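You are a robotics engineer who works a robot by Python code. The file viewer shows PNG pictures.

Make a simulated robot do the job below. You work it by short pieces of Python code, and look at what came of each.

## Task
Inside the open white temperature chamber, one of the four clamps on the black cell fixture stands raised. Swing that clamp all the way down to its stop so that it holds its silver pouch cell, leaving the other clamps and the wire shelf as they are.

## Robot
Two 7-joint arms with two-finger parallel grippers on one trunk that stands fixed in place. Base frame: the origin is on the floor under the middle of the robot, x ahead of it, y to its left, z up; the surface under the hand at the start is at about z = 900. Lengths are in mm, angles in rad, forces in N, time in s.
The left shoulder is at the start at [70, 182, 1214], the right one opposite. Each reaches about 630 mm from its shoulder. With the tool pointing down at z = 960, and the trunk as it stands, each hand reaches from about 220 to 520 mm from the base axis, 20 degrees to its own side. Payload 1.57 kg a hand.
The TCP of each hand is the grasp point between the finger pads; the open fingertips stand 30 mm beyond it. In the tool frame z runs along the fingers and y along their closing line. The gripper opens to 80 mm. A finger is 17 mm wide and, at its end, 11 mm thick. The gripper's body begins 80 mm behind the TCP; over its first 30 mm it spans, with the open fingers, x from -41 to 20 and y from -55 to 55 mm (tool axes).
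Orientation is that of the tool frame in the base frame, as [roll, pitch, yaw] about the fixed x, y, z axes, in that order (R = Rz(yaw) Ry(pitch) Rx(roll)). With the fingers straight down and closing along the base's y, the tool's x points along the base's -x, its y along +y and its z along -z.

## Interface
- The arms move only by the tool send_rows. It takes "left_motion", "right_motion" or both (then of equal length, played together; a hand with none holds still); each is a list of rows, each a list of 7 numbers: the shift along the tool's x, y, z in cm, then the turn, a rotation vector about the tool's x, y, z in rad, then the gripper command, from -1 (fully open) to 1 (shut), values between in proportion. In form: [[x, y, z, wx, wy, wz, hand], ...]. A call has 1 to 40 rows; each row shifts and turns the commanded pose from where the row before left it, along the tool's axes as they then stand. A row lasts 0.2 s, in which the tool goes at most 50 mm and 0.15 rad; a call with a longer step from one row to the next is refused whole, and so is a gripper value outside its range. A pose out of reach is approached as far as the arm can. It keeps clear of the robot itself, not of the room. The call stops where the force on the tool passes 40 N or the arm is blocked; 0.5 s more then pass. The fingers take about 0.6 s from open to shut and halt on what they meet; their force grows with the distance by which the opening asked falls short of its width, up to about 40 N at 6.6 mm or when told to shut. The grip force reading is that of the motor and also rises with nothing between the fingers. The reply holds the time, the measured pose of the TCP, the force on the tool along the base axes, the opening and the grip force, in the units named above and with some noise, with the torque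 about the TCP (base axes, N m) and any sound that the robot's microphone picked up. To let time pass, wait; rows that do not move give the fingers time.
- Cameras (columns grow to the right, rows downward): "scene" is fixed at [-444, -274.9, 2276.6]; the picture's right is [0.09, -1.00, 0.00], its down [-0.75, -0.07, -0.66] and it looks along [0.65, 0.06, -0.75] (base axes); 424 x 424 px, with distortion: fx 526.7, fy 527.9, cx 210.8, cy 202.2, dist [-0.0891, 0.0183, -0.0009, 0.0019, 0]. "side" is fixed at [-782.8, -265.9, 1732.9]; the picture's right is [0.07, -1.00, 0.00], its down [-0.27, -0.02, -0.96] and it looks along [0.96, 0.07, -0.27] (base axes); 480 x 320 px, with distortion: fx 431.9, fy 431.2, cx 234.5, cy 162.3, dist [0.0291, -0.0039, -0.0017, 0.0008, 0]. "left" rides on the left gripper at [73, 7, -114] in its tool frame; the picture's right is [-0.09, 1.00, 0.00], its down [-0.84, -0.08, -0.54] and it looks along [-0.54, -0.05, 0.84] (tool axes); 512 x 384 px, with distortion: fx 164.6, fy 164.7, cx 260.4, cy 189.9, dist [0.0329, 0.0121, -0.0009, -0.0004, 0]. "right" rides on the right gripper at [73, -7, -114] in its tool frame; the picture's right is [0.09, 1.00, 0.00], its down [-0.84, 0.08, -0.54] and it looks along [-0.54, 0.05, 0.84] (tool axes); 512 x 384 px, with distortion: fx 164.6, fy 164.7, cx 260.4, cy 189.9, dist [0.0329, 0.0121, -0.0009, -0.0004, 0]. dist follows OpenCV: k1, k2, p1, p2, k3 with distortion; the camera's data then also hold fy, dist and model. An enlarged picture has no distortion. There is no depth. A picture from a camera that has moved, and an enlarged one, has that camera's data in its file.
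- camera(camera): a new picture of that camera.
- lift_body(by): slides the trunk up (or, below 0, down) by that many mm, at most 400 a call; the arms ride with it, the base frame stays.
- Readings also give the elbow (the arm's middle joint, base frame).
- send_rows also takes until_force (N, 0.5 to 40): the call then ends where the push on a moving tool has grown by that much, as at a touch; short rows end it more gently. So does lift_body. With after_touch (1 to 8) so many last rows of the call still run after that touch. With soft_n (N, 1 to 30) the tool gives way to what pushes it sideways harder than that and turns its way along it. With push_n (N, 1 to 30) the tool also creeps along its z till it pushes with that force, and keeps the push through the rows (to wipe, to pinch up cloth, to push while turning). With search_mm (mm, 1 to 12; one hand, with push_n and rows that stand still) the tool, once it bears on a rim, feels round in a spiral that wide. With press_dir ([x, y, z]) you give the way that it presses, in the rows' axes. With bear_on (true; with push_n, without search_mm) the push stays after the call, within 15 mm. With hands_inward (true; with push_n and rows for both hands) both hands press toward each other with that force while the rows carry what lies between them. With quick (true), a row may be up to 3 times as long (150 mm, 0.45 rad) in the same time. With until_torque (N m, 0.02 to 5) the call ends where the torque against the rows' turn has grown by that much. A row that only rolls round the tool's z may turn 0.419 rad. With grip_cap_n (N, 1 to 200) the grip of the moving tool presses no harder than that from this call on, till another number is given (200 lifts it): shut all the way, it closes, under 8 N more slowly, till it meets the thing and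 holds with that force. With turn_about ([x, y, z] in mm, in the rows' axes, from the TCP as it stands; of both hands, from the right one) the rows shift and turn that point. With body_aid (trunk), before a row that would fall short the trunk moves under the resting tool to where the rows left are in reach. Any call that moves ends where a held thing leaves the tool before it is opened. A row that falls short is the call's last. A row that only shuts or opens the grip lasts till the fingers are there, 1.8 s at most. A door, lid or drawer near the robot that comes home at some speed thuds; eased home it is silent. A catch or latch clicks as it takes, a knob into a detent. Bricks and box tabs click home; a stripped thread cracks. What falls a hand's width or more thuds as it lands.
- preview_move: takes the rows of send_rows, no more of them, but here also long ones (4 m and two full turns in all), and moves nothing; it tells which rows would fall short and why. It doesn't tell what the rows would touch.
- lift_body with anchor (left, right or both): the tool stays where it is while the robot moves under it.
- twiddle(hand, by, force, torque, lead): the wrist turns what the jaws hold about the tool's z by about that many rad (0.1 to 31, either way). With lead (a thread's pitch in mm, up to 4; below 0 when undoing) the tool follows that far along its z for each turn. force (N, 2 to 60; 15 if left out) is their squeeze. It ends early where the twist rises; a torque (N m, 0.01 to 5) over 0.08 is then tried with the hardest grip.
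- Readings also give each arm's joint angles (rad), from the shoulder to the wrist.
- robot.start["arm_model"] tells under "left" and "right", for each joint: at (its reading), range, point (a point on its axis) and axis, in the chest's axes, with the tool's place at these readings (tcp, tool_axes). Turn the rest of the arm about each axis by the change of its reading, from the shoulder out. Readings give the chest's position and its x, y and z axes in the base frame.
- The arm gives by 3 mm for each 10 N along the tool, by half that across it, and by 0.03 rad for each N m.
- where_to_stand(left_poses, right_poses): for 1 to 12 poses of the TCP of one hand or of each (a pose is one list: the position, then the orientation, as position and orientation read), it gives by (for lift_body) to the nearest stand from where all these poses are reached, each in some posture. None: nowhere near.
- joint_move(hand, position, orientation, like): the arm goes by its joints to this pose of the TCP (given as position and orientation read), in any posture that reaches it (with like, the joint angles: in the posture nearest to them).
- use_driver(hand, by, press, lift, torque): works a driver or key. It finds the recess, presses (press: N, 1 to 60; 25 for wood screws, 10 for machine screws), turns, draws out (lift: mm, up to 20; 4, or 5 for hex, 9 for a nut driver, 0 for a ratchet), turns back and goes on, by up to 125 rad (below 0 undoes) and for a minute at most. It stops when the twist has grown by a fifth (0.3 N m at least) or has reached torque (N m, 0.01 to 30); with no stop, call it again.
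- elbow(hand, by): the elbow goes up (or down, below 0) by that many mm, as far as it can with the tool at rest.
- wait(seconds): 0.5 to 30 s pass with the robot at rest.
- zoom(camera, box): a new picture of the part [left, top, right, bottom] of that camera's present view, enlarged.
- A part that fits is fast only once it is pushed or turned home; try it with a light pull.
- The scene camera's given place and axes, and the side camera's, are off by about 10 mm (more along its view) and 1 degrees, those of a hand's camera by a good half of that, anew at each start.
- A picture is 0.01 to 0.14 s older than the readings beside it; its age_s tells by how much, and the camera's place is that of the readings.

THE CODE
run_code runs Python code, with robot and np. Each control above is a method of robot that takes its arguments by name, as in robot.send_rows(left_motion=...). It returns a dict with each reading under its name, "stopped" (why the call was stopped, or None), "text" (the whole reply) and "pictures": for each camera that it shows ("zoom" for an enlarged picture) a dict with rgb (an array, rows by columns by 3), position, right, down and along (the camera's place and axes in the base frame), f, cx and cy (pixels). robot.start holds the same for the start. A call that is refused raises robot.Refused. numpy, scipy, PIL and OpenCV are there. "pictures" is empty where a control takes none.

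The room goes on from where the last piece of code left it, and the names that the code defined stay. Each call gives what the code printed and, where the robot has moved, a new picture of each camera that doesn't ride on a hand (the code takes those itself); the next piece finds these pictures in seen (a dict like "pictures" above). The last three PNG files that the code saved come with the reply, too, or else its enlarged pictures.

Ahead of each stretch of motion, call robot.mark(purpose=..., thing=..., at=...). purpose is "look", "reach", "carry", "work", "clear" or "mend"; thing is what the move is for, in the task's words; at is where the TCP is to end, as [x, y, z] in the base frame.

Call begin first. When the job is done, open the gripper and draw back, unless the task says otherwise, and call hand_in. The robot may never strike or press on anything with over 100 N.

Request:
begin()

```text
The code runs in /workdir/runs/start0.
clock: 0.0
left_position: [336.8, 180.4, 1296.2]
left_orientation: [-3.142, 0.0, 3.141]
left_contact_force: [0.4, 0.9, 0.7]
left_wrist_torque: [-0.01, -0.02, -0.02]
left_gripper_width: 79.8
left_grasp_force: 0.1
left_joint angles: [2.745, 0.319, -2.41, 0.958, 2.59, -2.009, 0.384]
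left_elbow: [167.2, 237.1, 1402.8]
right_position: [336.3, -182.1, 1295.9]
right_orientation: [3.141, -0.002, 3.141]
right_contact_force: [0.2, -0.4, -0.3]
right_wrist_torque: [-0.01, 0.01, -0.01]
right_gripper_width: 80.1
right_grasp_force: 0.0
right_joint angles: [2.747, 0.318, -2.416, 0.955, -0.548, 2.009, -2.761]
right_elbow: [167.8, -234.7, 1404.0]
trunk travel left (down, up): [-851.0, 89.0]
chest position: [2.8, -1.1, 1214.9]
chest axes: [[1.0, 0.0, -0.0022], [0.0, 1.0, 0.0001], [0.0022, -0.0001, 1.0]]
at 0 s; pictures: scene, side
```

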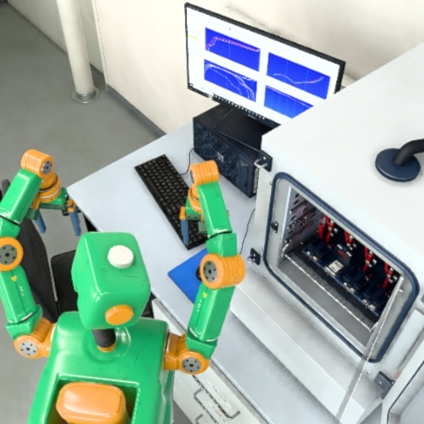

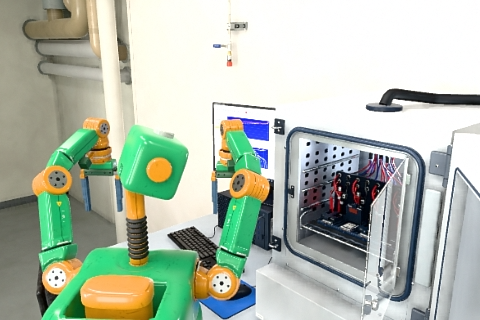

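```python
from PIL import Image
def sv(p,n):
    Image.fromarray(np.asarray(p['rgb']).astype(np.uint8)).save(n)
a=robot.zoom(camera='scene',box=[270,180,420,330]); print(a['text'])
b=robot.zoom(camera='side',box=[290,140,410,260]); print(b['text'])
za=a['pictures']['zoom']; zb=b['pictures']['zoom']
print({k:v for k,v in za.items() if k!='rgb'}, za['rgb'].shape)
print(robot.start.keys())
print(robot.start['arm_model'])
```

```text
2.76 times; it has an f, cx and cy of its own
2.66 times; it has an f, cx and cy of its own
{'position': array([-444. , -274.9, 2276.6]), 'right': array([ 0.0925, -0.9957,  0.    ]), 'down': array([-0.7512, -0.0698, -0.6563]), 'along': array([ 0.6535,  0.0607, -0.7545]), 'f': 1453.7, 'cx': -163.5, 'cy': 63.5, 'age_s': 0.064} (424, 424, 3)
dict_keys(['stopped', 'text', 'clock', 'left_position', 'left_orientation', 'left_contact_force', 'left_wrist_torque', 'left_gripper_width', 'left_grasp_force', 'left_joint angles', 'left_elbow', 'right_position', 'right_orientation', 'right_contact_force', 'right_wrist_torque', 'right_gripper_width', 'right_grasp_force', 'right_joint angles', 'right_elbow', 'trunk travel left (down, up)', 'chest position', 'chest axes', 'pictures', 'arm_model'])
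{'left': {'at': [2.74523, 0.31922, -2.41047, 0.95766, 2.59077, -2.00957, 0.38345], 'range': [[-1.15192, 2.96706], [-0.40143, 2.56563], [-2.56563, 2.56563], [0.03491, 2.51327], [-2.86234, 2.86234], [-2.00713, 2.00713], [-3.00197, 3.00197]], 'point': [[67.3, 129.9, -0.1], [67.3, 182.2, -0.1], [91.2, 202.7, 57.4], [164.1, 236.6, 189.3], [215.0, 228.7, 234.2], [329.8, 182.4, 293.0], [330.1, 182.3, 238.0]], 'axis': [[0.0, -1.0, 0.0001], [-0.9233, 0.0, 0.384], [-0.3646, -0.314, -0.8766], [0.5268, 0.7068, -0.4722], [-0.8378, 0.3378, -0.429], [-0.3737, -0.9276, -0.0007], [-0.0045, 0.0011, 1.0]], 'slides': [False, False, False, False, False, False, False], 'tcp': [330.8, 182.1, 83.0], 'tool_axes': [[-1.0, -0.0005, -0.0045], [-0.0005, 1.0, -0.0011], [0.0045, -0.0011, -1.0]]}, 'right': {'at': [2.74645, 0.31695, -2.41519, 0.95539, -0.54803, 2.0094, -2.76111], 'range': [[-1.15192, 2.96706], [-0.40143, 2.56563], [-2.56563, 2.56563], [0.03491, 2.51327], [-2.86234, 2.86234], [-2.00713, 2.00713], [-3.00197, 3.00197]], 'point': [[67.3, -129.6, 0.0], [67.3, -181.9, 0.0], [91.2, -202.3, 57.5], [164.0, -235.8, 189.6], [214.8, -228.0, 234.5], [329.8, -182.0, 293.3], [330.1, -182.0, 238.3]], 'axis': [[0.0, -1.0, 0.0001], [0.9238, 0.0, -0.3829], [0.3639, -0.3115, 0.8778], [-0.5243, 0.7104, 0.4694], [0.8387, 0.3355, 0.429], [-0.3708, 0.9287, -0.0014], [0.0049, 0.0005, -1.0]], 'slides': [False, False, False, False, False, False, False], 'tcp': [330.8, -181.9, 83.3], 'tool_axes': [[-1.0, 0.0005, -0.0049], [0.0005, 1.0, 0.0005], [0.0049, 0.0005, -1.0]]}}
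at 0 s; pictures: 002_zoom.png, 003_zoom.png
```

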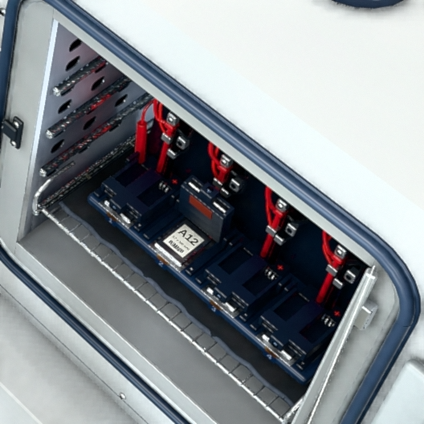

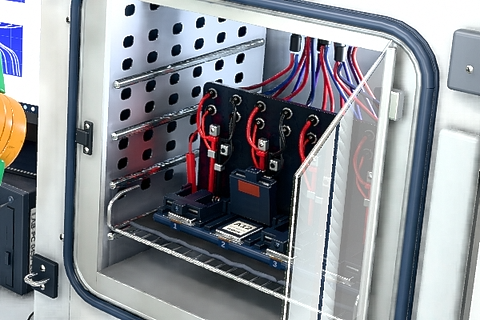

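```python
import cv2
def Z(cam,box,name,k=2):
    r=robot.zoom(camera=cam,box=box); p=r['pictures']['zoom']
    im=cv2.resize(np.asarray(p['rgb']).astype(np.uint8),None,fx=k,fy=k,interpolation=cv2.INTER_CUBIC)
    Image.fromarray(im).save(name)
    q=dict(p); q['rgb']=im; q['f']=p['f']*k; q['cx']=(p['cx']+.5)*k-.5; q['cy']=(p['cy']+.5)*k-.5
    print(r['text'],im.shape)
    return q
s1=Z('scene',[305,225,375,295],'s1.png')
d1=Z('side',[315,185,395,238],'d1.png')
```

```text
5.94 times; it has an f, cx and cy of its own (848, 848, 3)
6.03 times; it has an f, cx and cy of its own (640, 960, 3)
at 0 s; pictures: s1.png, d1.png
```

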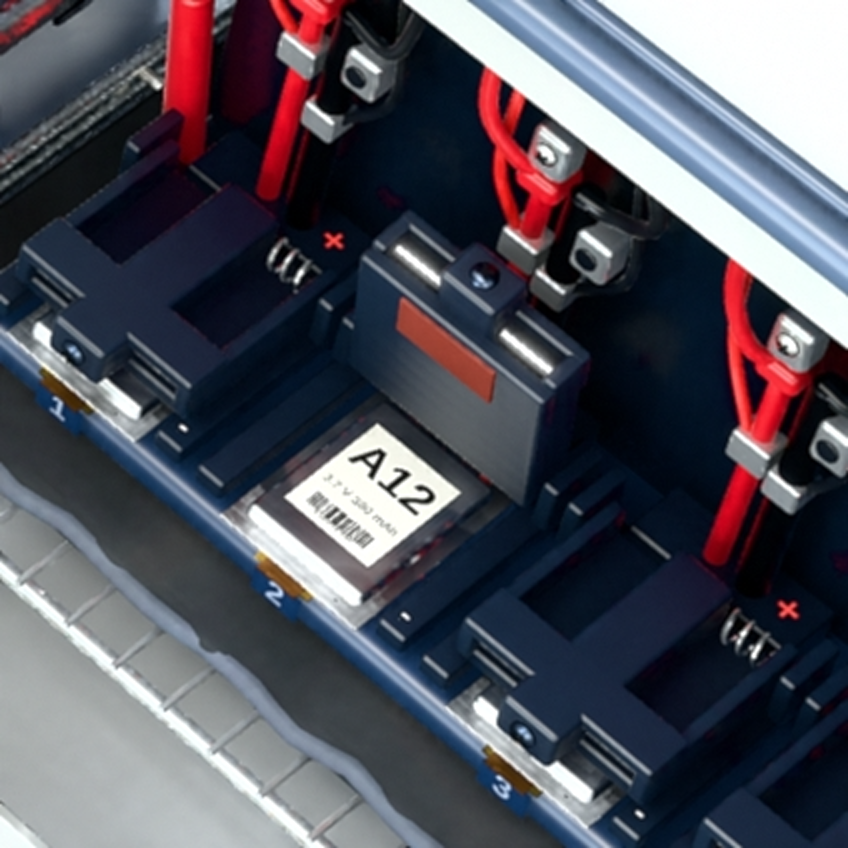

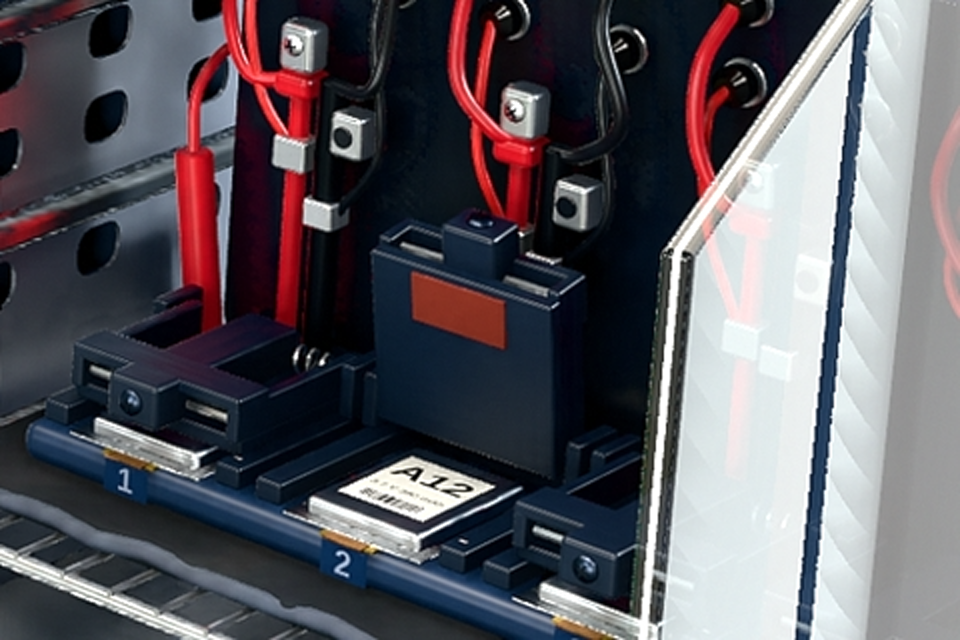

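```python
s2=Z('scene',[200,150,424,424],'s2.png')
d2=Z('side',[240,100,480,320],'d2.png')
```

```text
1.51 times; it has an f, cx and cy of its own (848, 848, 3)
1.45 times; it has an f, cx and cy of its own (640, 960, 3)
at 0 s; pictures: s2.png, d2.png
```

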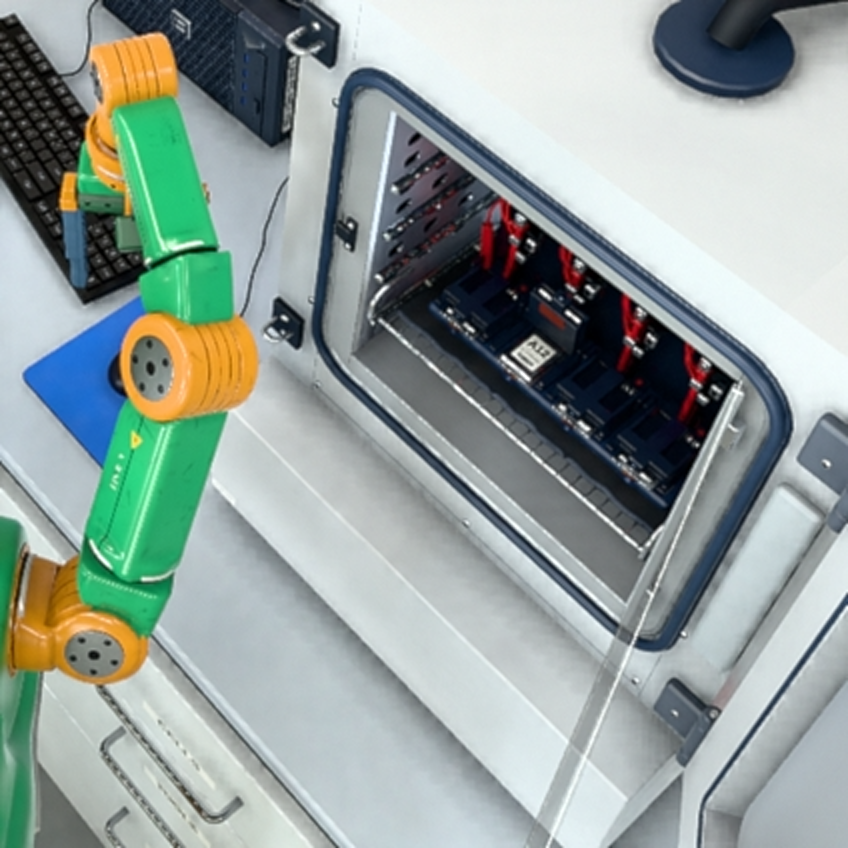

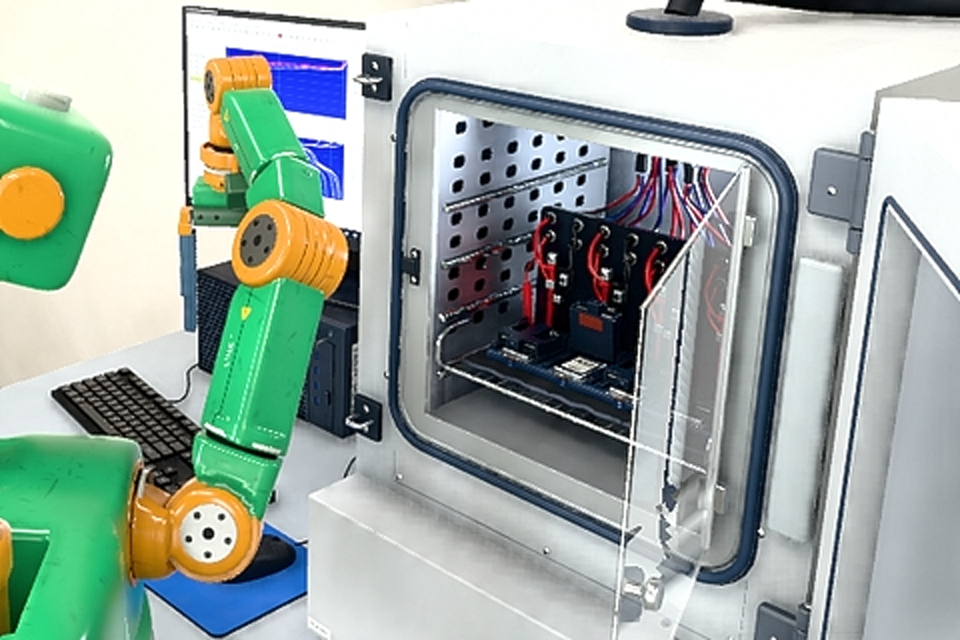

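```python
np.set_printoptions(precision=1,suppress=True,linewidth=160)
def ray(p,uv):
    x=(uv[0]-p['cx'])/p['f']; y=(uv[1]-p['cy'])/p.get('fy',p['f'])
    if p.get('dist') is not None:
        K=np.array([[p['f'],0,p['cx']],[0,p.get('fy',p['f']),p['cy']],[0,0,1.]])
        x,y=cv2.undistortPoints(np.array([[uv]],float),K,np.array(p['dist'],float))[0,0]
    d=np.array(p['along'])+x*np.array(p['right'])+y*np.array(p['down'])
    return np.array(p['position'],float),d/np.linalg.norm(d)
def tri(*obs):
    A=np.zeros((3,3));b=np.zeros(3);rs=[ray(p,uv) for p,uv in obs]
    for o,d in rs:
        M=np.eye(3)-np.outer(d,d);A+=M;b+=M@o
    X=np.linalg.solve(A,b)
    return X,[round(float(np.linalg.norm(np.cross(X-o,d))),1) for o,d in rs]
P={}
for n,a,b in [('ball2',(484,275),(482,222)),('ball1',(72,351),(131,402)),('ball3',(523,734),(587,567)),
  ('padTL',(402,297),(412,272)),('padTR',(495,374),(505,301)),('padBR',(491,402),(504,348)),('padBL',(396,328),(413,317)),
  ('lab2',(273,593),(342,563)),('lab1',(58,408),(125,482)),('lblTL',(378,424),(411,457)),('lblTR',(461,492),(495,486)),('lblBR',(367,567),(421,521)),('lblBL',(286,496),(338,490)),
  ('screwR2',(546,156),(514,112)),('screwB2',(587,260),(567,208)),('screwB1',(356,79),(342,137)),('clampBR',(527,505),(555,482)),('clampTR',(553,396),(556,305)),('clampTL',(360,256),(373,252))]:
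    P[n],e=tri((s1,a),(d1,b)); print(n,P[n],e)
for n,a,b in [('openTL',(393,113),(436,110)),('openBL',(352,357),(425,413)),('latch',(346,232),(411,266)),('glassTop',(738,383),(748,167)),('shelfL',(376,320),(443,369)),('shelfR',(644,551),(708,470)),('screwBot',(466,523),(547,551)),('hook',(283,323),(367,417))]:
    P[n],e=tri((s2,a),(d2,b)); print(n,P[n],e)
r=robot.camera(camera='right'); h0=r['pictures']['right']; print({k:v for k,v in h0.items() if k!='rgb'})
Image.fromarray(cv2.resize(h0['rgb'],None,fx=2,fy=2,interpolation=cv2.INTER_CUBIC)).save('h0.png')
```

```text
ball2 [ 272.4 -504.5 1327.7] [5.3, 5.3]
ball1 [ 282.6 -435.  1279.7] [5.5, 5.5]
ball3 [ 202.7 -515.5 1280.6] [5.2, 5.2]
padTL [ 275.6 -491.6 1314.6] [5.5, 5.5]
padTR [ 258.9 -507.7 1315.2] [5.4, 5.4]
padBR [ 260.7 -509.  1303.9] [5.7, 5.7]
padBL [ 276.1 -492.5 1304.1] [5.4, 5.4]
lab2 [ 242.3 -474.7 1261.6] [5.4, 5.4]
lab1 [ 282.2 -434.8 1261. ] [5.6, 5.6]
lblTL [ 277.1 -494.9 1271.2] [5.6, 5.6]
lblTR [ 262.4 -509.8 1271.4] [5.6, 5.6]
lblBR [ 243.4 -490.8 1271.3] [5.5, 5.5]
lblBL [ 258.5 -476.2 1271.1] [5.6, 5.6]
screwR2 [ 285.8 -512.6 1347.8] [5.6, 5.6]
screwB2 [ 276. -523. 1330.] [5.5, 5.5]
screwB1 [ 314.6 -482.4 1330.6] [5.7, 5.7]
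clampBR [ 258.4 -521.4 1274.5] [5.6, 5.6]
clampTR [ 253.9 -517.4 1316.7] [5.7, 5.7]
clampTL [ 283.6 -484.4 1315.8] [5.2, 5.2]
openTL [ 290.2 -360.3 1493.6] [7.1, 7.1]
openBL [ 288.2 -360.9 1206.3] [6.1, 6.1]
latch [ 305.4 -343.6 1344.3] [5.8, 5.8]
glassTop [  89.5 -559.3 1501.2] [3.8, 3.8]
shelfL [ 297.1 -376.1 1247.1] [5.9, 5.9]
shelfR [ 112.9 -564.2 1252. ] [5.1, 5.1]
screwBot [ 192.6 -461.6 1125.8] [4.9, 4.9]
hook [ 338.3 -307.2 1175.3] [4.3, 4.3]
{'position': array([ 262.9, -189.6, 1410.9]), 'right': array([-0.1,  1. ,  0. ]), 'down': array([0.8, 0.1, 0.5]), 'along': array([ 0.5,  0.1, -0.8]), 'f': 164.6, 'cx': 260.4, 'cy': 189.9, 'fy': 164.7, 'dist': array([ 0.,  0., -0., -0.,  0.]), 'model': 'radial', 'age_s': 0.031}
at 0 s; pictures: h0.png
```

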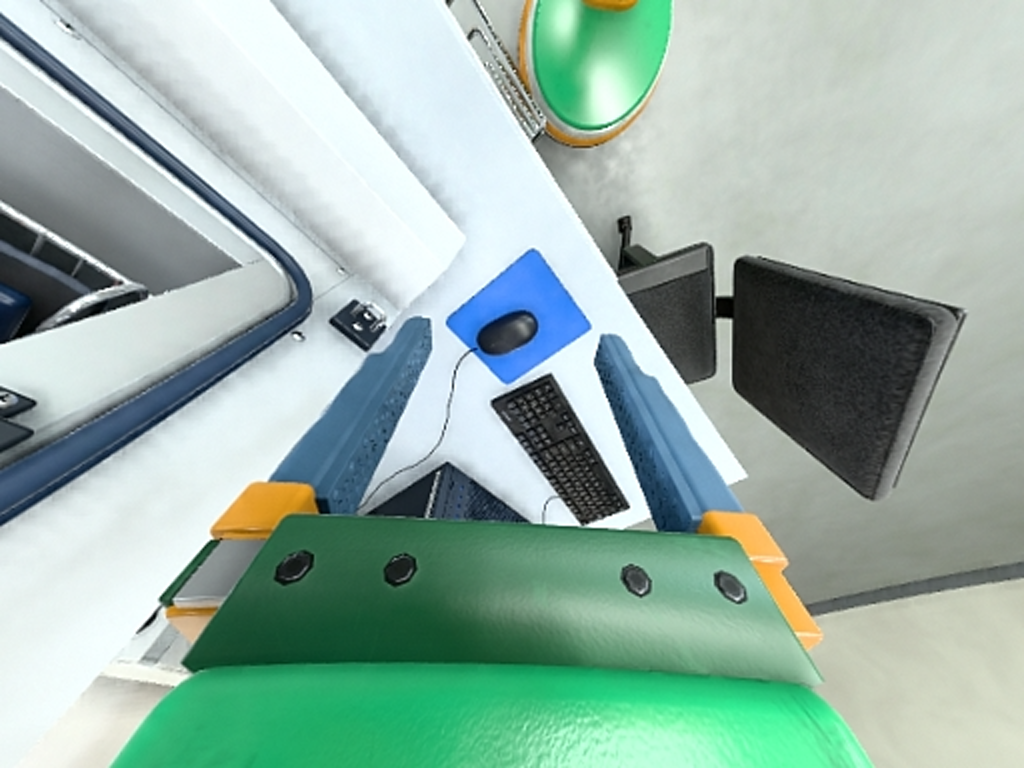

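```python
g1=Z('side',[190,110,290,220],'g1.png')
g2=Z('side',[60,110,160,220],'g2.png')
g3=Z('scene',[5,140,105,240],'g3.png')
```

```text
2.91 times; it has an f, cx and cy of its own (640, 960, 3)
2.91 times; it has an f, cx and cy of its own (640, 960, 3)
4.12 times; it has an f, cx and cy of its own (848, 848, 3)
at 0 s; pictures: g1.png, g2.png, g3.png
```

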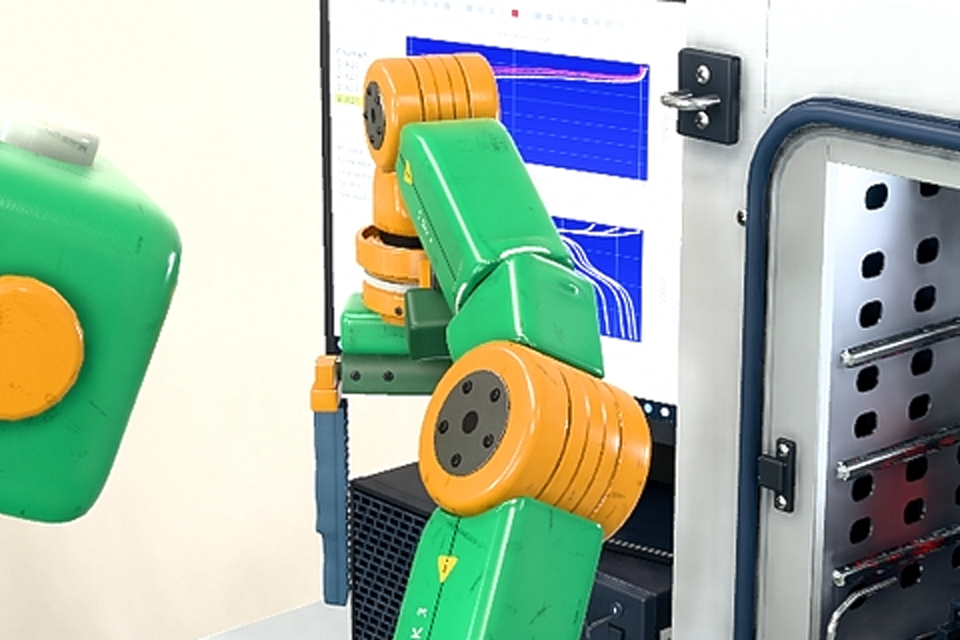

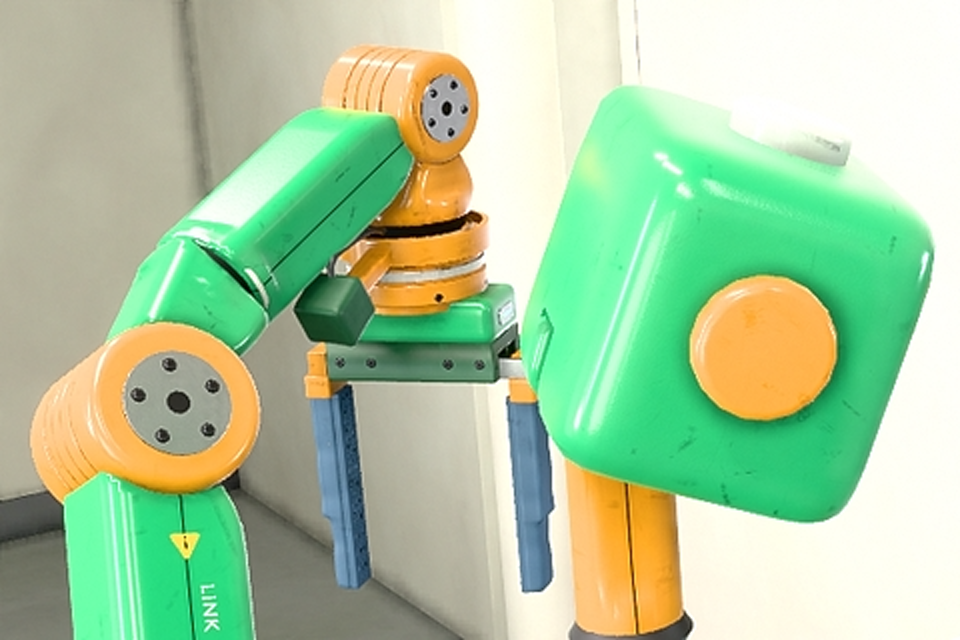

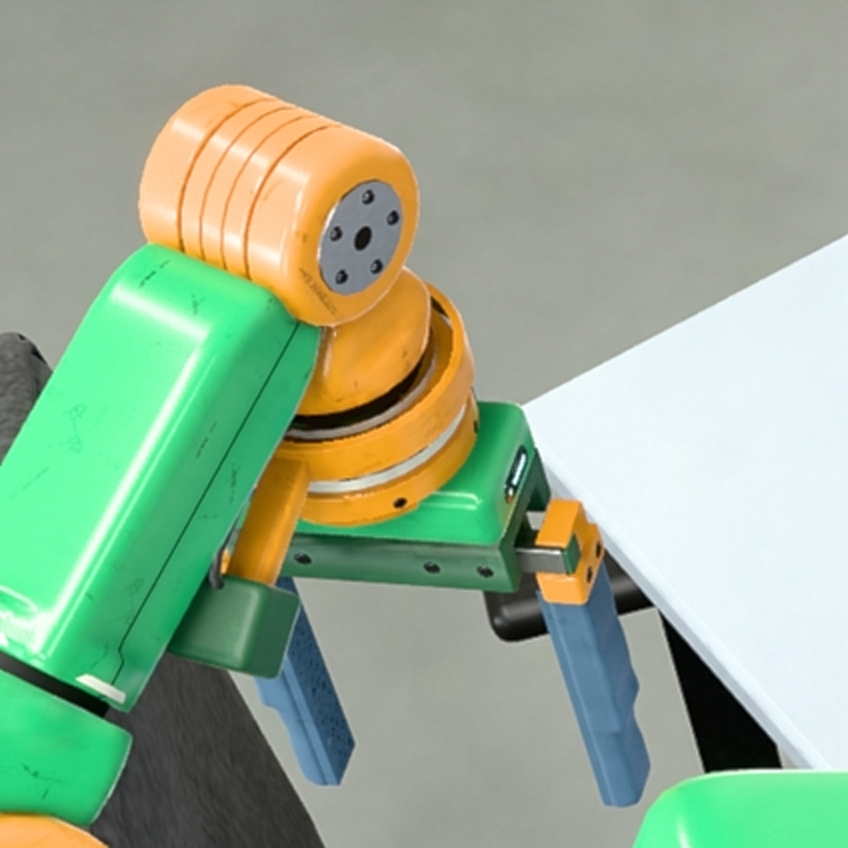

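```python
g4=Z('scene',[160,155,260,255],'g4.png')
f0=Z('right',[150,130,370,295],'f0.png')
r=robot.camera(camera='left'); l0=r['pictures']['left']
Image.fromarray(cv2.resize(l0['rgb'],None,fx=2,fy=2,interpolation=cv2.INTER_CUBIC)).save('l0.png')
```

```text
4.23 times; it has an f, cx and cy of its own (848, 848, 3)
2.35 times; it has an f, cx and cy of its own (768, 1024, 3)
at 0 s; pictures: g4.png, f0.png, l0.png
```

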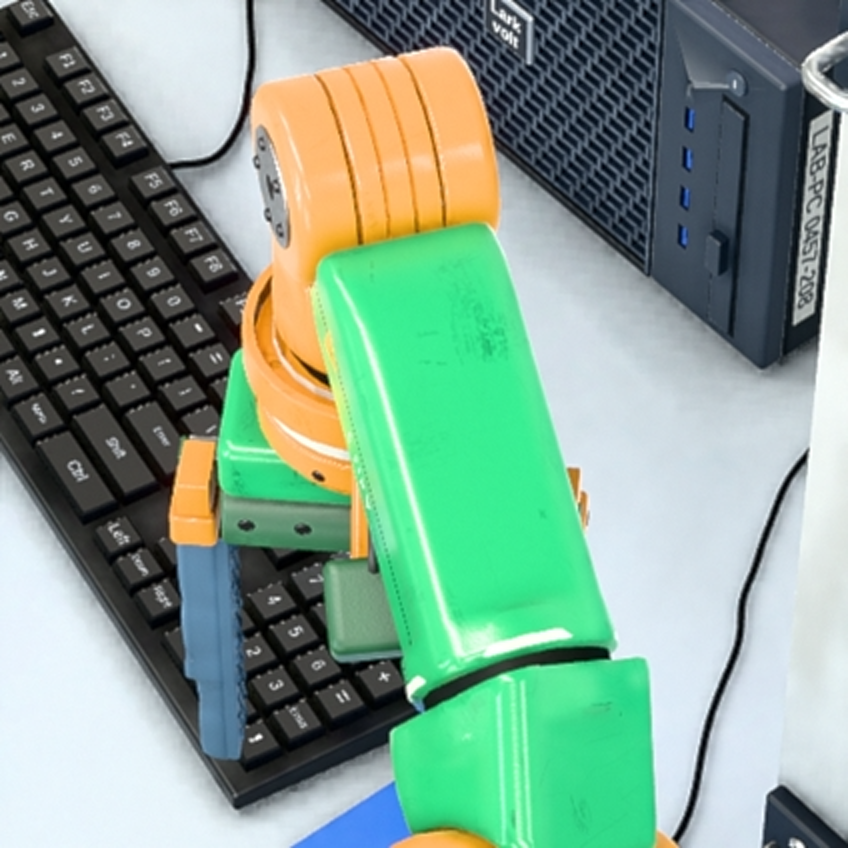

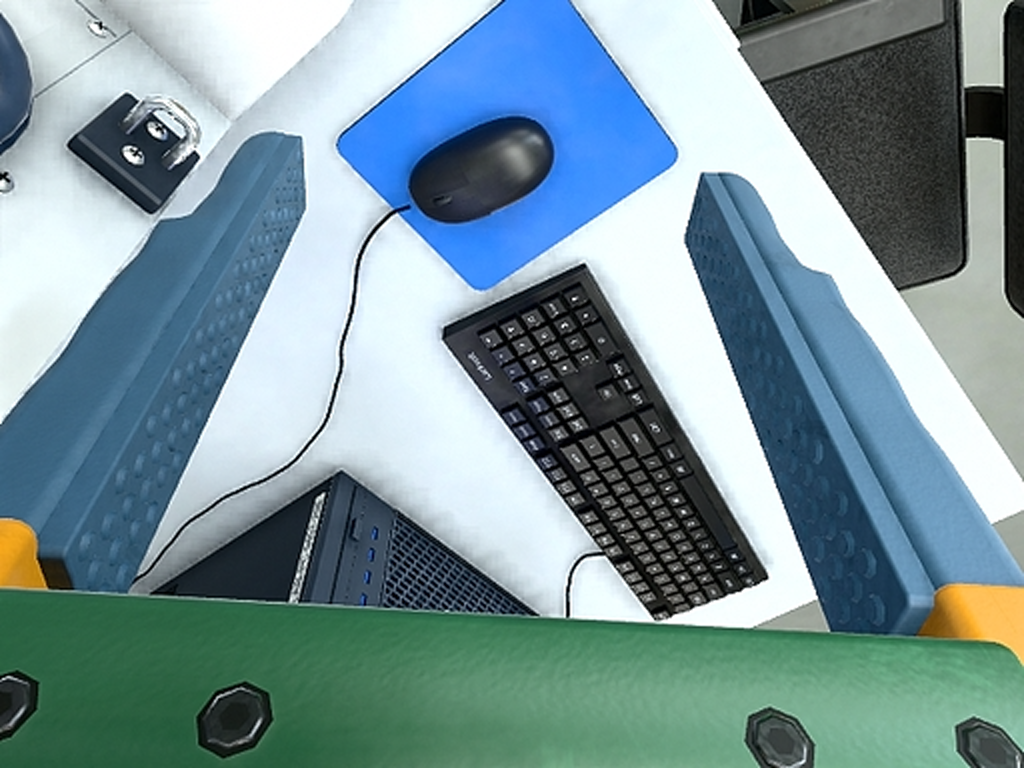

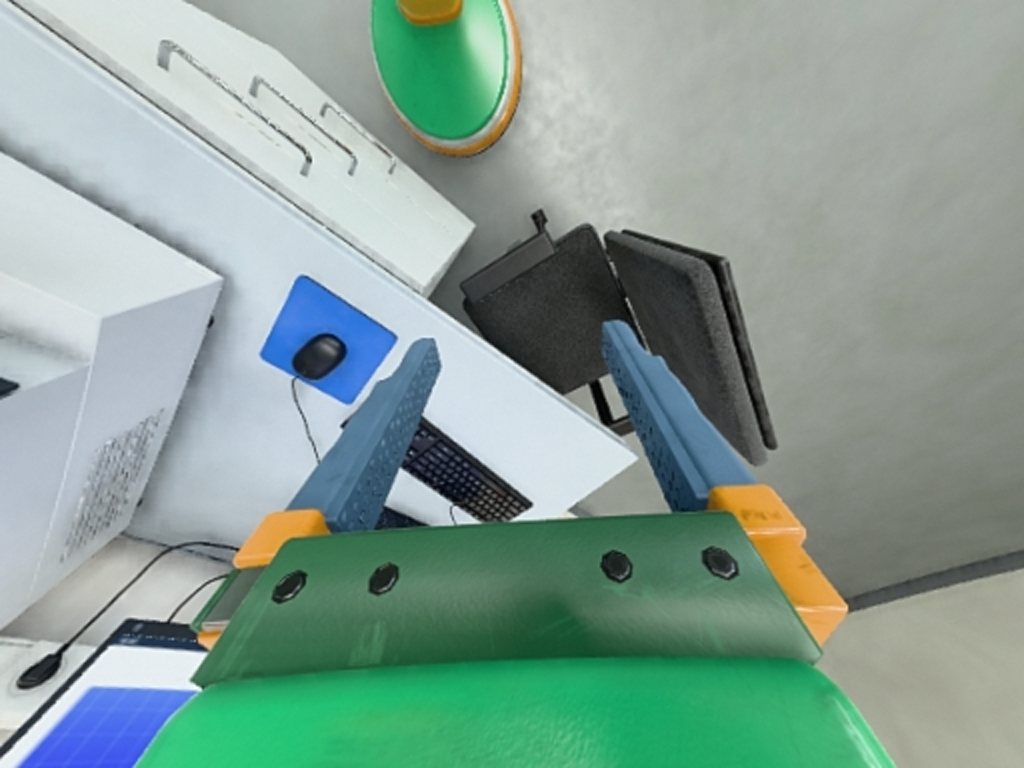

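```python
from scipy.spatial.transform import Rotation as Rot
from scipy.optimize import least_squares
S=robot.start
def proj(p,X):
    d=np.asarray(X,float)-p['position']
    x=d@p['right']/(d@p['along']); y=d@p['down']/(d@p['along'])
    if p.get('dist') is not None:
        k1,k2,p1,p2,k3=p['dist']; r2=x*x+y*y; s=1+k1*r2+k2*r2*r2
        x,y=x*s+2*p1*x*y+p2*(r2+2*x*x), y*s+p1*(r2+2*y*y)+2*p2*x*y
    return np.array([p['cx']+p['f']*x,p['cy']+p.get('fy',p['f'])*y])
def pose(r,h='right'):
    return np.array(r[h+'_position'],float),Rot.from_euler('xyz',r[h+'_orientation']).as_matrix()
AM=S['arm_model']
def fk(q,h='right',chest=None,CA=None):
    m=AM[h]; chest=np.array(S['chest position']) if chest is None else np.array(chest)
    CA=np.array(S['chest axes']).T if CA is None else CA
    R=np.eye(3);t=np.zeros(3);pts=[];axs=[]
    for i in range(7):
        a=np.array(m['axis'][i]);a=a/np.linalg.norm(a);p=np.array(m['point'][i])
        pts.append(R@p+t);axs.append(R@a)
        Ri=Rot.from_rotvec(a*(q[i]-m['at'][i])).as_matrix()
        t=R@(p-Ri@p)+t;R=R@Ri
    tcp=R@np.array(m['tcp'])+t;T=R@np.array(m['tool_axes']).T
    return CA@tcp+chest,CA@T,np.array(pts)@CA.T+chest,np.array(axs)@CA.T
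for h in ['left','right']:
    t,T,pts,axs=fk(S[h+'_joint angles'],h); print(h,t,S[h+'_position']);print(pts)
pR,RR=pose(S); pL,RL=pose(S,'left')
for y in (-40,40):
    for x in (8.5,-8.5):
        print(x,y,proj(f0,pR+RR@[x,y,30]),'g1',proj(g1,pR+RR@[x,y,30]),'g4',proj(g4,pR+RR@[x,y,30]),'g2',proj(g2,pL+RL@[x,y,30]),'g3',proj(g3,pL+RL@[x,y,30]))
print('cam in tool',RR.T@(f0['position']-pR))
print(tri((g2,(446,108)),(g3,(363,238))),tri((g1,(373,116)),(g4,(271,186))),tri((g1,(470,422)),(s2,(151,368))),tri((d2,(208,533)),(s2,(95,655))))
k1=Z('scene',[235,195,315,280],'k1.png')
k2=Z('side',[245,175,335,265],'k2.png')
k3=Z('right',[0,80,210,240],'k3.png')
```

```text
left [ 333.9  180.9 1297.1] [336.8, 180.4, 1296.2]
[[  70.1  128.8 1214.7]
 [  70.1  181.1 1214.7]
 [  94.1  201.6 1272.1]
 [ 167.4  235.4 1403.9]
 [ 218.4  227.5 1448.6]
 [ 333.3  181.1 1507.1]
 [ 333.5  181.  1452.1]]
right [ 333.9 -183.3 1297.6] [336.3, -182.1, 1295.9]
[[  70.1 -130.7 1214.7]
 [  70.1 -183.  1214.7]
 [  94.1 -203.5 1272.2]
 [ 167.1 -237.2 1404.1]
 [ 218.  -229.5 1448.9]
 [ 333.1 -183.7 1507.6]
 [ 333.4 -183.6 1452.6]]
8.5 -40 [321.4 146.6] g1 [523.6 606.4] g4 [497.2 681.1] g2 [532.5 584.6] g3 [576.  706.5]
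-8.5 -40 [324.7 221.1] g1 [525.2 592.8] g4 [502.1 634.3] g2 [543.8 571.4] g3 [591.  662.5]
8.5 40 [713.8 180.5] g1 [356.6 601.6] g4 [218.6 660.3] g2 [372.3 580. ] g3 [314.1 687. ]
-8.5 40 [695.6 251.4] g1 [360.4 588.1] g4 [225.9 613.9] g2 [385.6 567. ] g3 [331.3 643.3]
cam in tool [  73.6   -7.5 -114.9]
(array([ 281.3,  138.6, 1510.8]), [6.4, 6.4]) (array([ 281.5, -163. , 1512.2]), [6.3, 6.3]) (array([ 114.9, -215.4, 1429.8]), [5.7, 5.7]) (array([   1.8, -187.8, 1248.3]), [5.8, 5.8])
4.98 times; it has an f, cx and cy of its own (848, 848, 3)
3.55 times; it has an f, cx and cy of its own (640, 960, 3)
2.44 times; it has an f, cx and cy of its own (768, 1024, 3)
at 0 s; pictures: k1.png, k2.png, k3.png
```

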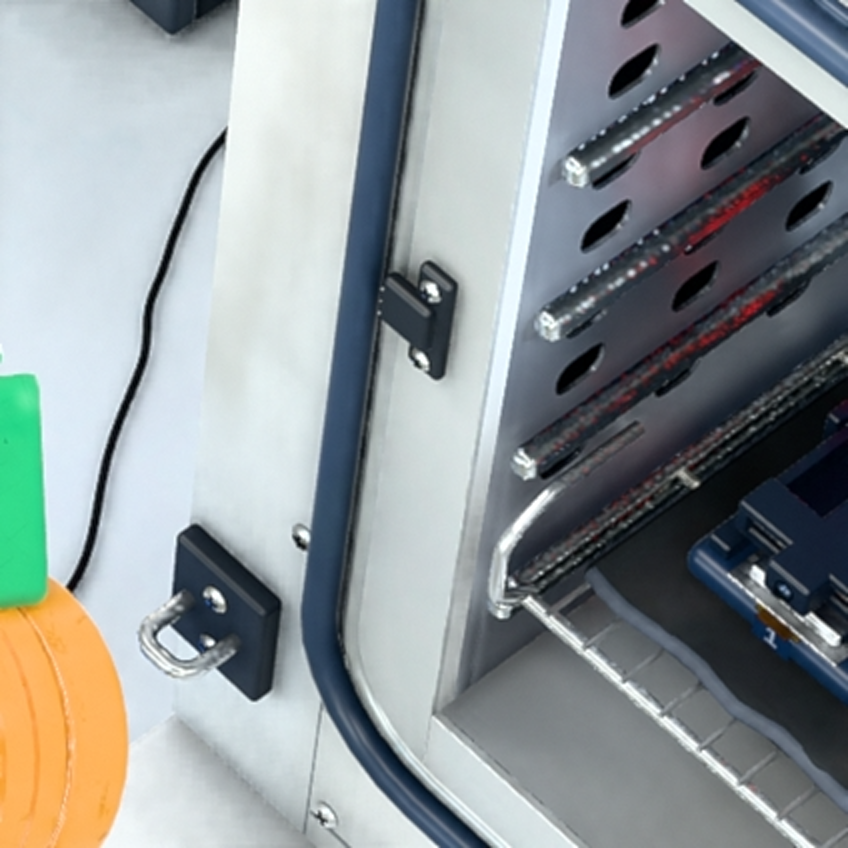

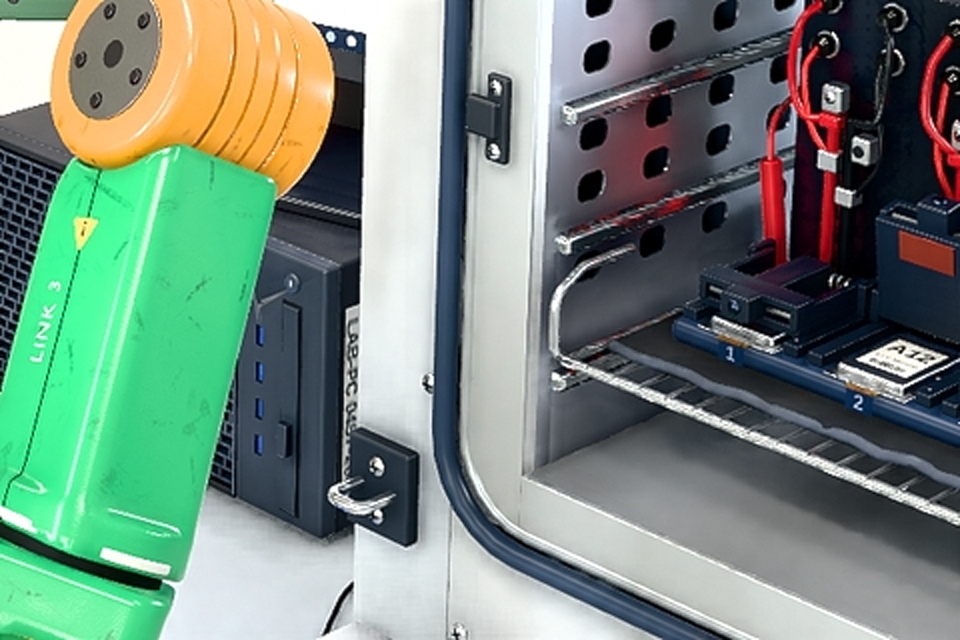

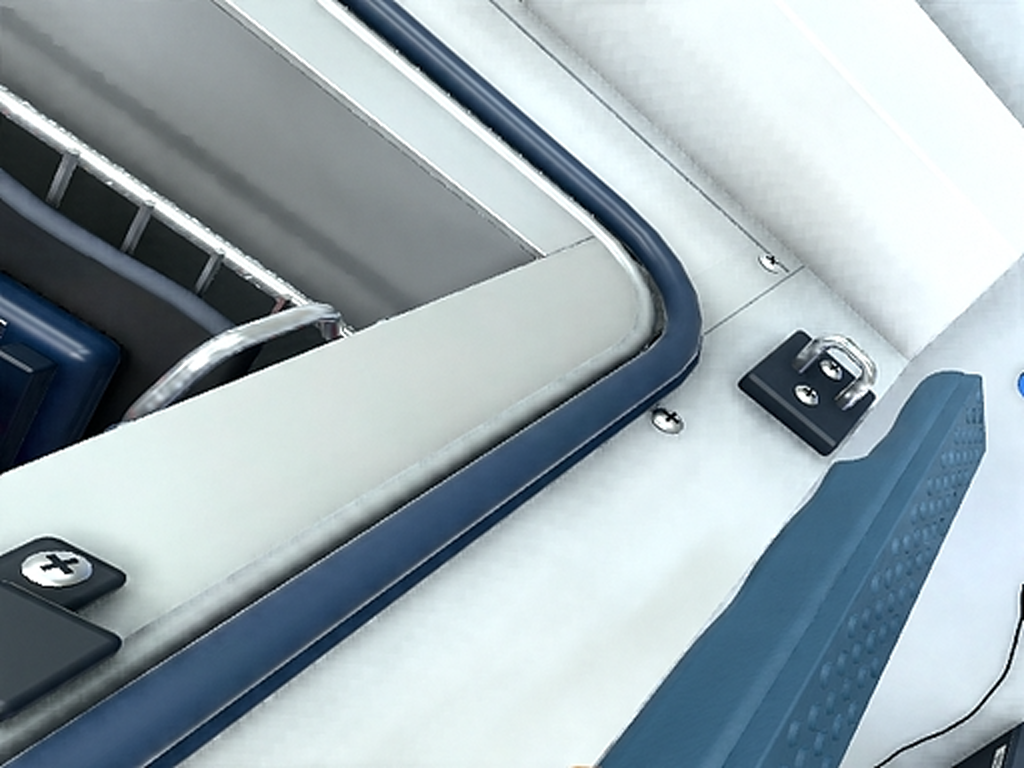

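```python
for p in (s1,s2,g3,g4,k1): p['cam']='scene'
for p in (d1,d2,g1,g2,k2): p['cam']='side'
for p in (f0,k3,h0): p['cam']='right'
CAMS=['scene','side','right']
E={c:np.zeros(6) for c in CAMS}
def cor(p,E_=None):
    e=(E_ or E)[p['cam']]
    M=np.array([p['right'],p['down'],p['along']],float).T
    q=dict(p); q['position']=np.array(p['position'])+M@e[:3]
    M2=M@Rot.from_rotvec(e[3:]).as_matrix()
    if 'view' in p and p['view'] in (E_ or E):
        e=(E_ or E)[p['view']]; q['position']=q['position']+M@e[:3]; M2=M2@Rot.from_rotvec(e[3:]).as_matrix()
    q['right'],q['down'],q['along']=M2.T
    return q
known=[(f0,pR+RR@[8.5,-40,30],(301,136),3),(f0,pR+RR@[-8.5,-40,30],(305,208),3),(f0,pR+RR@[8.5,40,30],(702,172),3),(f0,pR+RR@[-8.5,40,30],(685,240),3),
(g1,pR+RR@[8.5,40,30],(346,605),3),(g4,pR+RR@[8.5,40,30],(240,760),4),(g2,pL+RL@[8.5,40,30],(359,589),3),(g2,pL+RL@[8.5,-40,30],(523,592),3),
(g3,pL+RL@[8.5,40,30],(339,785),4),(g3,pL+RL@[-8.5,40,30],(355,742),4),(g3,pL+RL@[8.5,-40,30],(605,805),4)]
_,_,ptsL,axL=fk(S['left_joint angles'],'left');_,_,ptsR,axR=fk(S['right_joint angles'],'right')
wL=pL-RL[:,2]*210; wR=pR-RR[:,2]*210
caps=[(g2,wL,axL[5],0,(446,108)),(g3,wL,axL[5],0,(363,238)),(g1,wR,axR[5],0,(373,116)),(g4,wR,axR[5],0,(271,186)),
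(g2,np.array(S['left_elbow']),-axL[3],1,(179,402)),(g1,np.array(S['right_elbow']),axR[3],1,(470,422)),(s2,np.array(S['right_elbow']),axR[3],1,(151,368))]
shared={'A':[(k1,(302,537)),(k2,(428,383)),(k3,(668,420))],'B':[(k1,(323,816)),(k2,(458,632)),(k3,(772,262))],
'hk':[(k1,(214,599)),(k2,(376,466)),(k3,(806,394))],'la':[(k1,(420,358)),(k2,(494,151)),(k3,(56,568))],'BL':[(k1,(434,714)),(k2,(521,476)),(k3,(545,256))]}
for n,a,b in [('ball2',(484,275),(482,222)),('ball1',(72,351),(131,402)),('ball3',(523,734),(587,567)),
  ('padTL',(402,297),(412,272)),('padTR',(495,374),(505,301)),('padBR',(491,402),(504,348)),('padBL',(396,328),(413,317)),
  ('lab2',(273,593),(342,563)),('lab1',(58,408),(125,482)),('lblTL',(378,424),(411,457)),('lblTR',(461,492),(495,486)),('lblBR',(367,567),(421,521)),('lblBL',(286,496),(338,490)),
  ('screwR2',(546,156),(514,112)),('screwB2',(587,260),(567,208)),('screwB1',(356,79),(342,137)),('clampBR',(527,505),(555,482)),('clampTR',(553,396),(556,305)),('clampTL',(360,256),(373,252))]:
    shared[n]=[(s1,a),(d1,b)]
for n,a,b in [('openTL',(393,113),(436,110)),('glassTop',(738,383),(748,167)),('shelfR',(644,551),(708,470)),('screwBot',(466,523),(547,551)),('hingeScrew',(827,463),(832,190)),('screwRt',(684,634),(762,533))]:
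    shared[n]=[(s2,a),(d2,b)]
def BA(views=()):
    keys=CAMS+list(views)
    def res(x):
        E_={c:x[6*i:6*i+6]*[1,1,1,.001,.001,.001] for i,c in enumerate(keys)}; h=x[-2:]; r=[]
        for c in keys:
            sg=np.array([8,8,14,.014,.014,.014])*(0.55 if c=='right' else 1) if c in CAMS else np.array([.5,.5,.5,.002,.002,.002])
            r+=list(E_[c]/sg)
        cache={}
        def C(p):
            if id(p) not in cache: cache[id(p)]=cor(p,E_)
            return cache[id(p)]
        for p,X,uv,s in known: r+=list((proj(C(p),X)-uv)/s)
        for p,X,a,i,uv in caps: r+=list((proj(C(p),X+a*h[i])-uv)/5)
        for n,ob in shared.items():
            X,_=tri(*[(C(p),uv) for p,uv in ob])
            A=np.zeros((3,3));b=np.zeros(3)
            for p,uv in ob:
                o,d=ray(C(p),uv); w=(p['f']/np.linalg.norm(X-o))**2; M=w*(np.eye(3)-np.outer(d,d));A+=M;b+=M@o
            X=np.linalg.solve(A,b); P[n]=X
            for p,uv in ob: r+=list((proj(C(p),X)-uv)/2)
        return np.array(r)
    x0=np.r_[np.zeros(6*len(keys)),33,40]
    s=least_squares(res,x0,loss='soft_l1'); r=res(s.x)
    for i,c in enumerate(keys): E[c]=s.x[6*i:6*i+6]*[1,1,1,.001,.001,.001]; print(c,s.x[6*i:6*i+6])
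    print(s.x[-2:],'rms',np.sqrt(np.mean(r**2)),np.abs(r).max())
BA()
d=P['ball1']-P['ball3']; print(np.degrees(np.arctan2(d[1],d[0]))); d=P['A']-P['screwRt']; print(np.degrees(np.arctan2(d[1],d[0])))
a=np.arctan2(d[1],d[0]); V=np.array([np.cos(a),np.sin(a),0]); U=np.array([V[1],-V[0],0]); F=np.array([U,V,[0,0,1]])
for n in shared: print(n,P[n],F@P[n])
def onz(p,uv,z):
    o,d=ray(cor(p),uv); return o+d*(z-o[2])/d[2]
g=onz(d2,(643,305),P['glassTop'][2]); print('glass free',g,F@g)
print('shoulder',F@ptsR[1],'tcp',F@pR)
```

```text
scene [ -6.6 -19.1 -10.    7.7   1.    2.4]
side [-5.3 -0.5  0.2  0.6  8.7  5.7]
right [ 3.1  1.5  2.3 -3.2  0.7 -3.1]
[26.5 34.5] rms 0.4084337083030332 2.3920075644977548
44.75937228600996
45.04791637179917
A [ 378.5 -327.5 1202.2] [ 499.2   35.6 1202.2]
B [ 363.3 -341.5 1097.5] [ 498.3   15.  1097.5]
hk [ 387.  -307.2 1160.4] [ 490.9   56.  1160.4]
la [ 351.2 -348.3 1313.5] [ 494.6    1.6 1313.5]
BL [ 342.1 -363.7 1179.5] [ 499.1  -15.8 1179.5]
ball2 [ 319.8 -514.1 1308.4] [ 589.6 -137.9 1308.4]
ball1 [ 331.  -441.3 1258.6] [ 546.1  -78.5 1258.6]
ball3 [ 246.6 -525.  1259.2] [ 545.5 -197.3 1259.2]
padTL [ 323.3 -500.7 1294.8] [ 582.6 -125.9 1294.8]
padTR [ 305.7 -517.5 1295.4] [ 581.9 -150.2 1295.4]
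padBR [ 307.7 -518.9 1283.4] [ 584.3 -149.8 1283.4]
padBL [ 323.9 -501.6 1283.8] [ 583.6 -126.2 1283.8]
lab2 [ 288.7 -482.6 1239.4] [ 545.3 -137.6 1239.4]
lab1 [ 330.8 -441.1 1238.9] [ 545.8  -78.4 1238.9]
lblTL [ 325.3 -504.1 1249.1] [ 586.4 -126.9 1249.1]
lblTR [ 309.8 -519.6 1249.3] [ 586.4 -148.9 1249.3]
lblBR [ 289.8 -499.5 1249.5] [ 558.  -148.8 1249.5]
lblBL [ 305.6 -484.3 1249.3] [ 558.5 -126.8 1249.3]
screwR2 [ 333.8 -522.9 1329.5] [ 605.7 -134.2 1329.5]
screwB2 [ 323.5 -533.7 1310.7] [ 606.  -149.1 1310.7]
screwB1 [ 364.4 -491.4 1311.5] [ 605.1  -90.4 1311.5]
clampBR [ 305.5 -531.8 1252.5] [ 591.9 -160.5 1252.5]
clampTR [ 300.3 -527.6 1296.8] [ 585.3 -161.2 1296.8]
clampTL [ 331.8 -493.1 1296.1] [ 583.2 -114.6 1296.1]
openTL [ 337.2 -364.  1483.3] [ 495.8  -19.4 1483.3]
glassTop [ 125.3 -569.8 1490.2] [ 491.3 -314.7 1490.2]
shelfR [ 152.2 -575.3 1229. ] [ 514.2 -299.6 1229. ]
screwBot [ 237.8 -468.4 1096.8] [ 499.2 -163.4 1096.8]
hingeScrew [  75.6 -612.8 1488. ] [ 486.5 -380.2 1488. ]
screwRt [ 102.1 -604.3 1203.1] [ 499.2 -355.5 1203.1]
glass free [-156.4 -428.9 1490.2] [ 192.3 -414.  1490.2]
shoulder [ 178.9  -80.  1214.7] tcp [ 366.7  108.7 1295.9]
at 0 s; pictures: none, as the robot has not moved
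```

```python
def T2(*obs):
    X,e=tri(*[(cor(p),uv) for p,uv in obs]); return F@X,e
for n,a,b in [('shoulder back L',(411,211),(408,219)),('shoulder back R',(590,350),(585,276)),('tab back L',(478,243),(467,208)),('tab back R',(527,284),(518,225)),('red low block',(520,250),(527,240)),('red cable low',(510,222),(497,212)),('red collar',(538,190),(516,155))]:
    print(n,*T2((s1,a),(d1,b)))
for n,uv in [('c3 front L',(467,615)),('c3 pocketL front L',(522,601)),('c3 pocketL front R',(570,641)),('c3 pocketR front L',(622,685)),('c3 pocketR front R',(672,727)),('c3 front R',(645,768)),('c3 tab L',(500,690)),('c3 tab R',(555,738))]:
    print(n,F@onz(s1,uv,1265))
def Rtool(pitch):
    p=np.radians(pitch); z=U*np.cos(p)-np.array([0,0,np.sin(p)]); y=V; return np.array([np.cross(y,z),y,z]).T
def rows_from(p0,R0,way):
    rows=[];p,R=p0,R0
    for p1,R1,g in way:
        rows.append([float(x) for x in np.r_[R.T@(p1-p)/10,Rot.from_matrix(R.T@R1).as_rotvec(),g]]);p,R=p1,R1
    return rows
PITCH=40; Rw=Rtool(PITCH)
tip1=F.T@np.array([548,-117,1350.]); tcp1=tip1-30*Rw[:,2]
w0=pR-210*RR[:,2]; w1=tcp1-210*Rw[:,2]
N=16; way=[]
yaw_tot=np.arctan2(U[1],U[0])
for i in range(1,N+1):
    t=i/N; s=t*t*(3-2*t)
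    sw=1-(1-s)**1.5; sp=s**1.5
    R=Rot.from_rotvec([0,0,-yaw_tot*(1-sw)]).as_matrix()@Rtool(90+(PITCH-90)*sp)
    w=w0+(w1-w0)*sw
    p=w+210*R[:,2]; way.append((p,R,min(1.0,-1+2*t*1.4)))
    print(i,F@(p+30*R[:,2]),F@w)
rows=rows_from(pR,RR,way)
print(max(np.linalg.norm(r[:3]) for r in rows),max(np.linalg.norm(r[3:6]) for r in rows))
Rf=Rw
ext=way+[(F.T@np.array(t)-30*Rf[:,2],Rf,1) for t in ([577,-117,1325],[606,-117,1300.],[585,-117,1292],[565,-117,1270])]
print(robot.preview_move(right_motion=rows_from(pR,RR,ext))['text'])
```

```text
shoulder back L [ 595.8 -115.3 1301. ] [0.0, 0.0]
shoulder back R [ 597.3 -160.  1300.1] [0.1, 0.1]
tab back L [ 594.  -131.8 1308.8] [0.3, 0.3]
tab back R [ 594.1 -144.5 1308.5] [0.0, 0.0]
red low block [ 607.7 -136.4 1298.9] [2.0, 2.0]
red cable low [ 606.3 -131.2 1304.5] [0.2, 0.2]
red collar [ 605.7 -135.2 1319.5] [0.3, 0.3]
c3 front L [ 554.4 -174.  1265. ]
c3 pocketL front L [ 565.2 -178.8 1265. ]
c3 pocketL front R [ 565.2 -190.9 1265. ]
c3 pocketR front L [ 565. -204. 1265.]
c3 pocketR front R [ 565.  -216.3 1265. ]
c3 front R [ 553.8 -219.  1265. ]
c3 tab L [ 546.  -189.5 1265. ]
c3 tab R [ 545.7 -203.5 1265. ]
1 [ 367.2  105.3 1265.9] [ 367.   105.1 1505.9]
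2 [ 368.2   95.8 1265.8] [ 366.9   94.5 1505.8]
3 [ 371.2   82.1 1265.8] [ 366.6   78.4 1505.7]
4 [ 377.    65.5 1265.9] [ 366.4   58.1 1505.5]
5 [ 386.3   46.9 1266.5] [ 366.1   35.1 1505.4]
6 [ 399.3   26.6 1268.1] [ 365.8   10.7 1505.2]
7 [ 415.9    5.1 1271.1] [ 365.5  -13.8 1505. ]
8 [ 435.3  -17.2 1276.2] [ 365.2  -37.1 1504.8]
9 [ 456.2  -39.6 1283.5] [ 364.9  -58.4 1504.7]
10 [ 477.2  -61.  1293.2] [ 364.7  -76.8 1504.6]
11 [ 497.   -80.1 1304.7] [ 364.5  -91.8 1504.5]
12 [ 514.4  -95.8 1317.2] [ 364.3 -103.  1504.4]
13 [ 528.6 -107.  1329.5] [ 364.2 -110.7 1504.3]
14 [ 539.2 -113.8 1340. ] [ 364.2 -115.  1504.3]
15 [ 545.7 -116.6 1347.3] [ 364.2 -116.7 1504.3]
16 [ 548. -117. 1350.] [ 364.1 -117.  1504.3]
2.948684285313904 0.11659527424809983
right hand would fall short: row 6, 7, 8, 9, 10 (row 6: joint 1, 6 at its end (1 is at the shoulder); short by 7.0 mm and 0.017 rad; another posture of the arm reaches the last pose; with body_aid the robot looks for a place from which the rows are in reach)
at 0 s; pictures: scene, side
```

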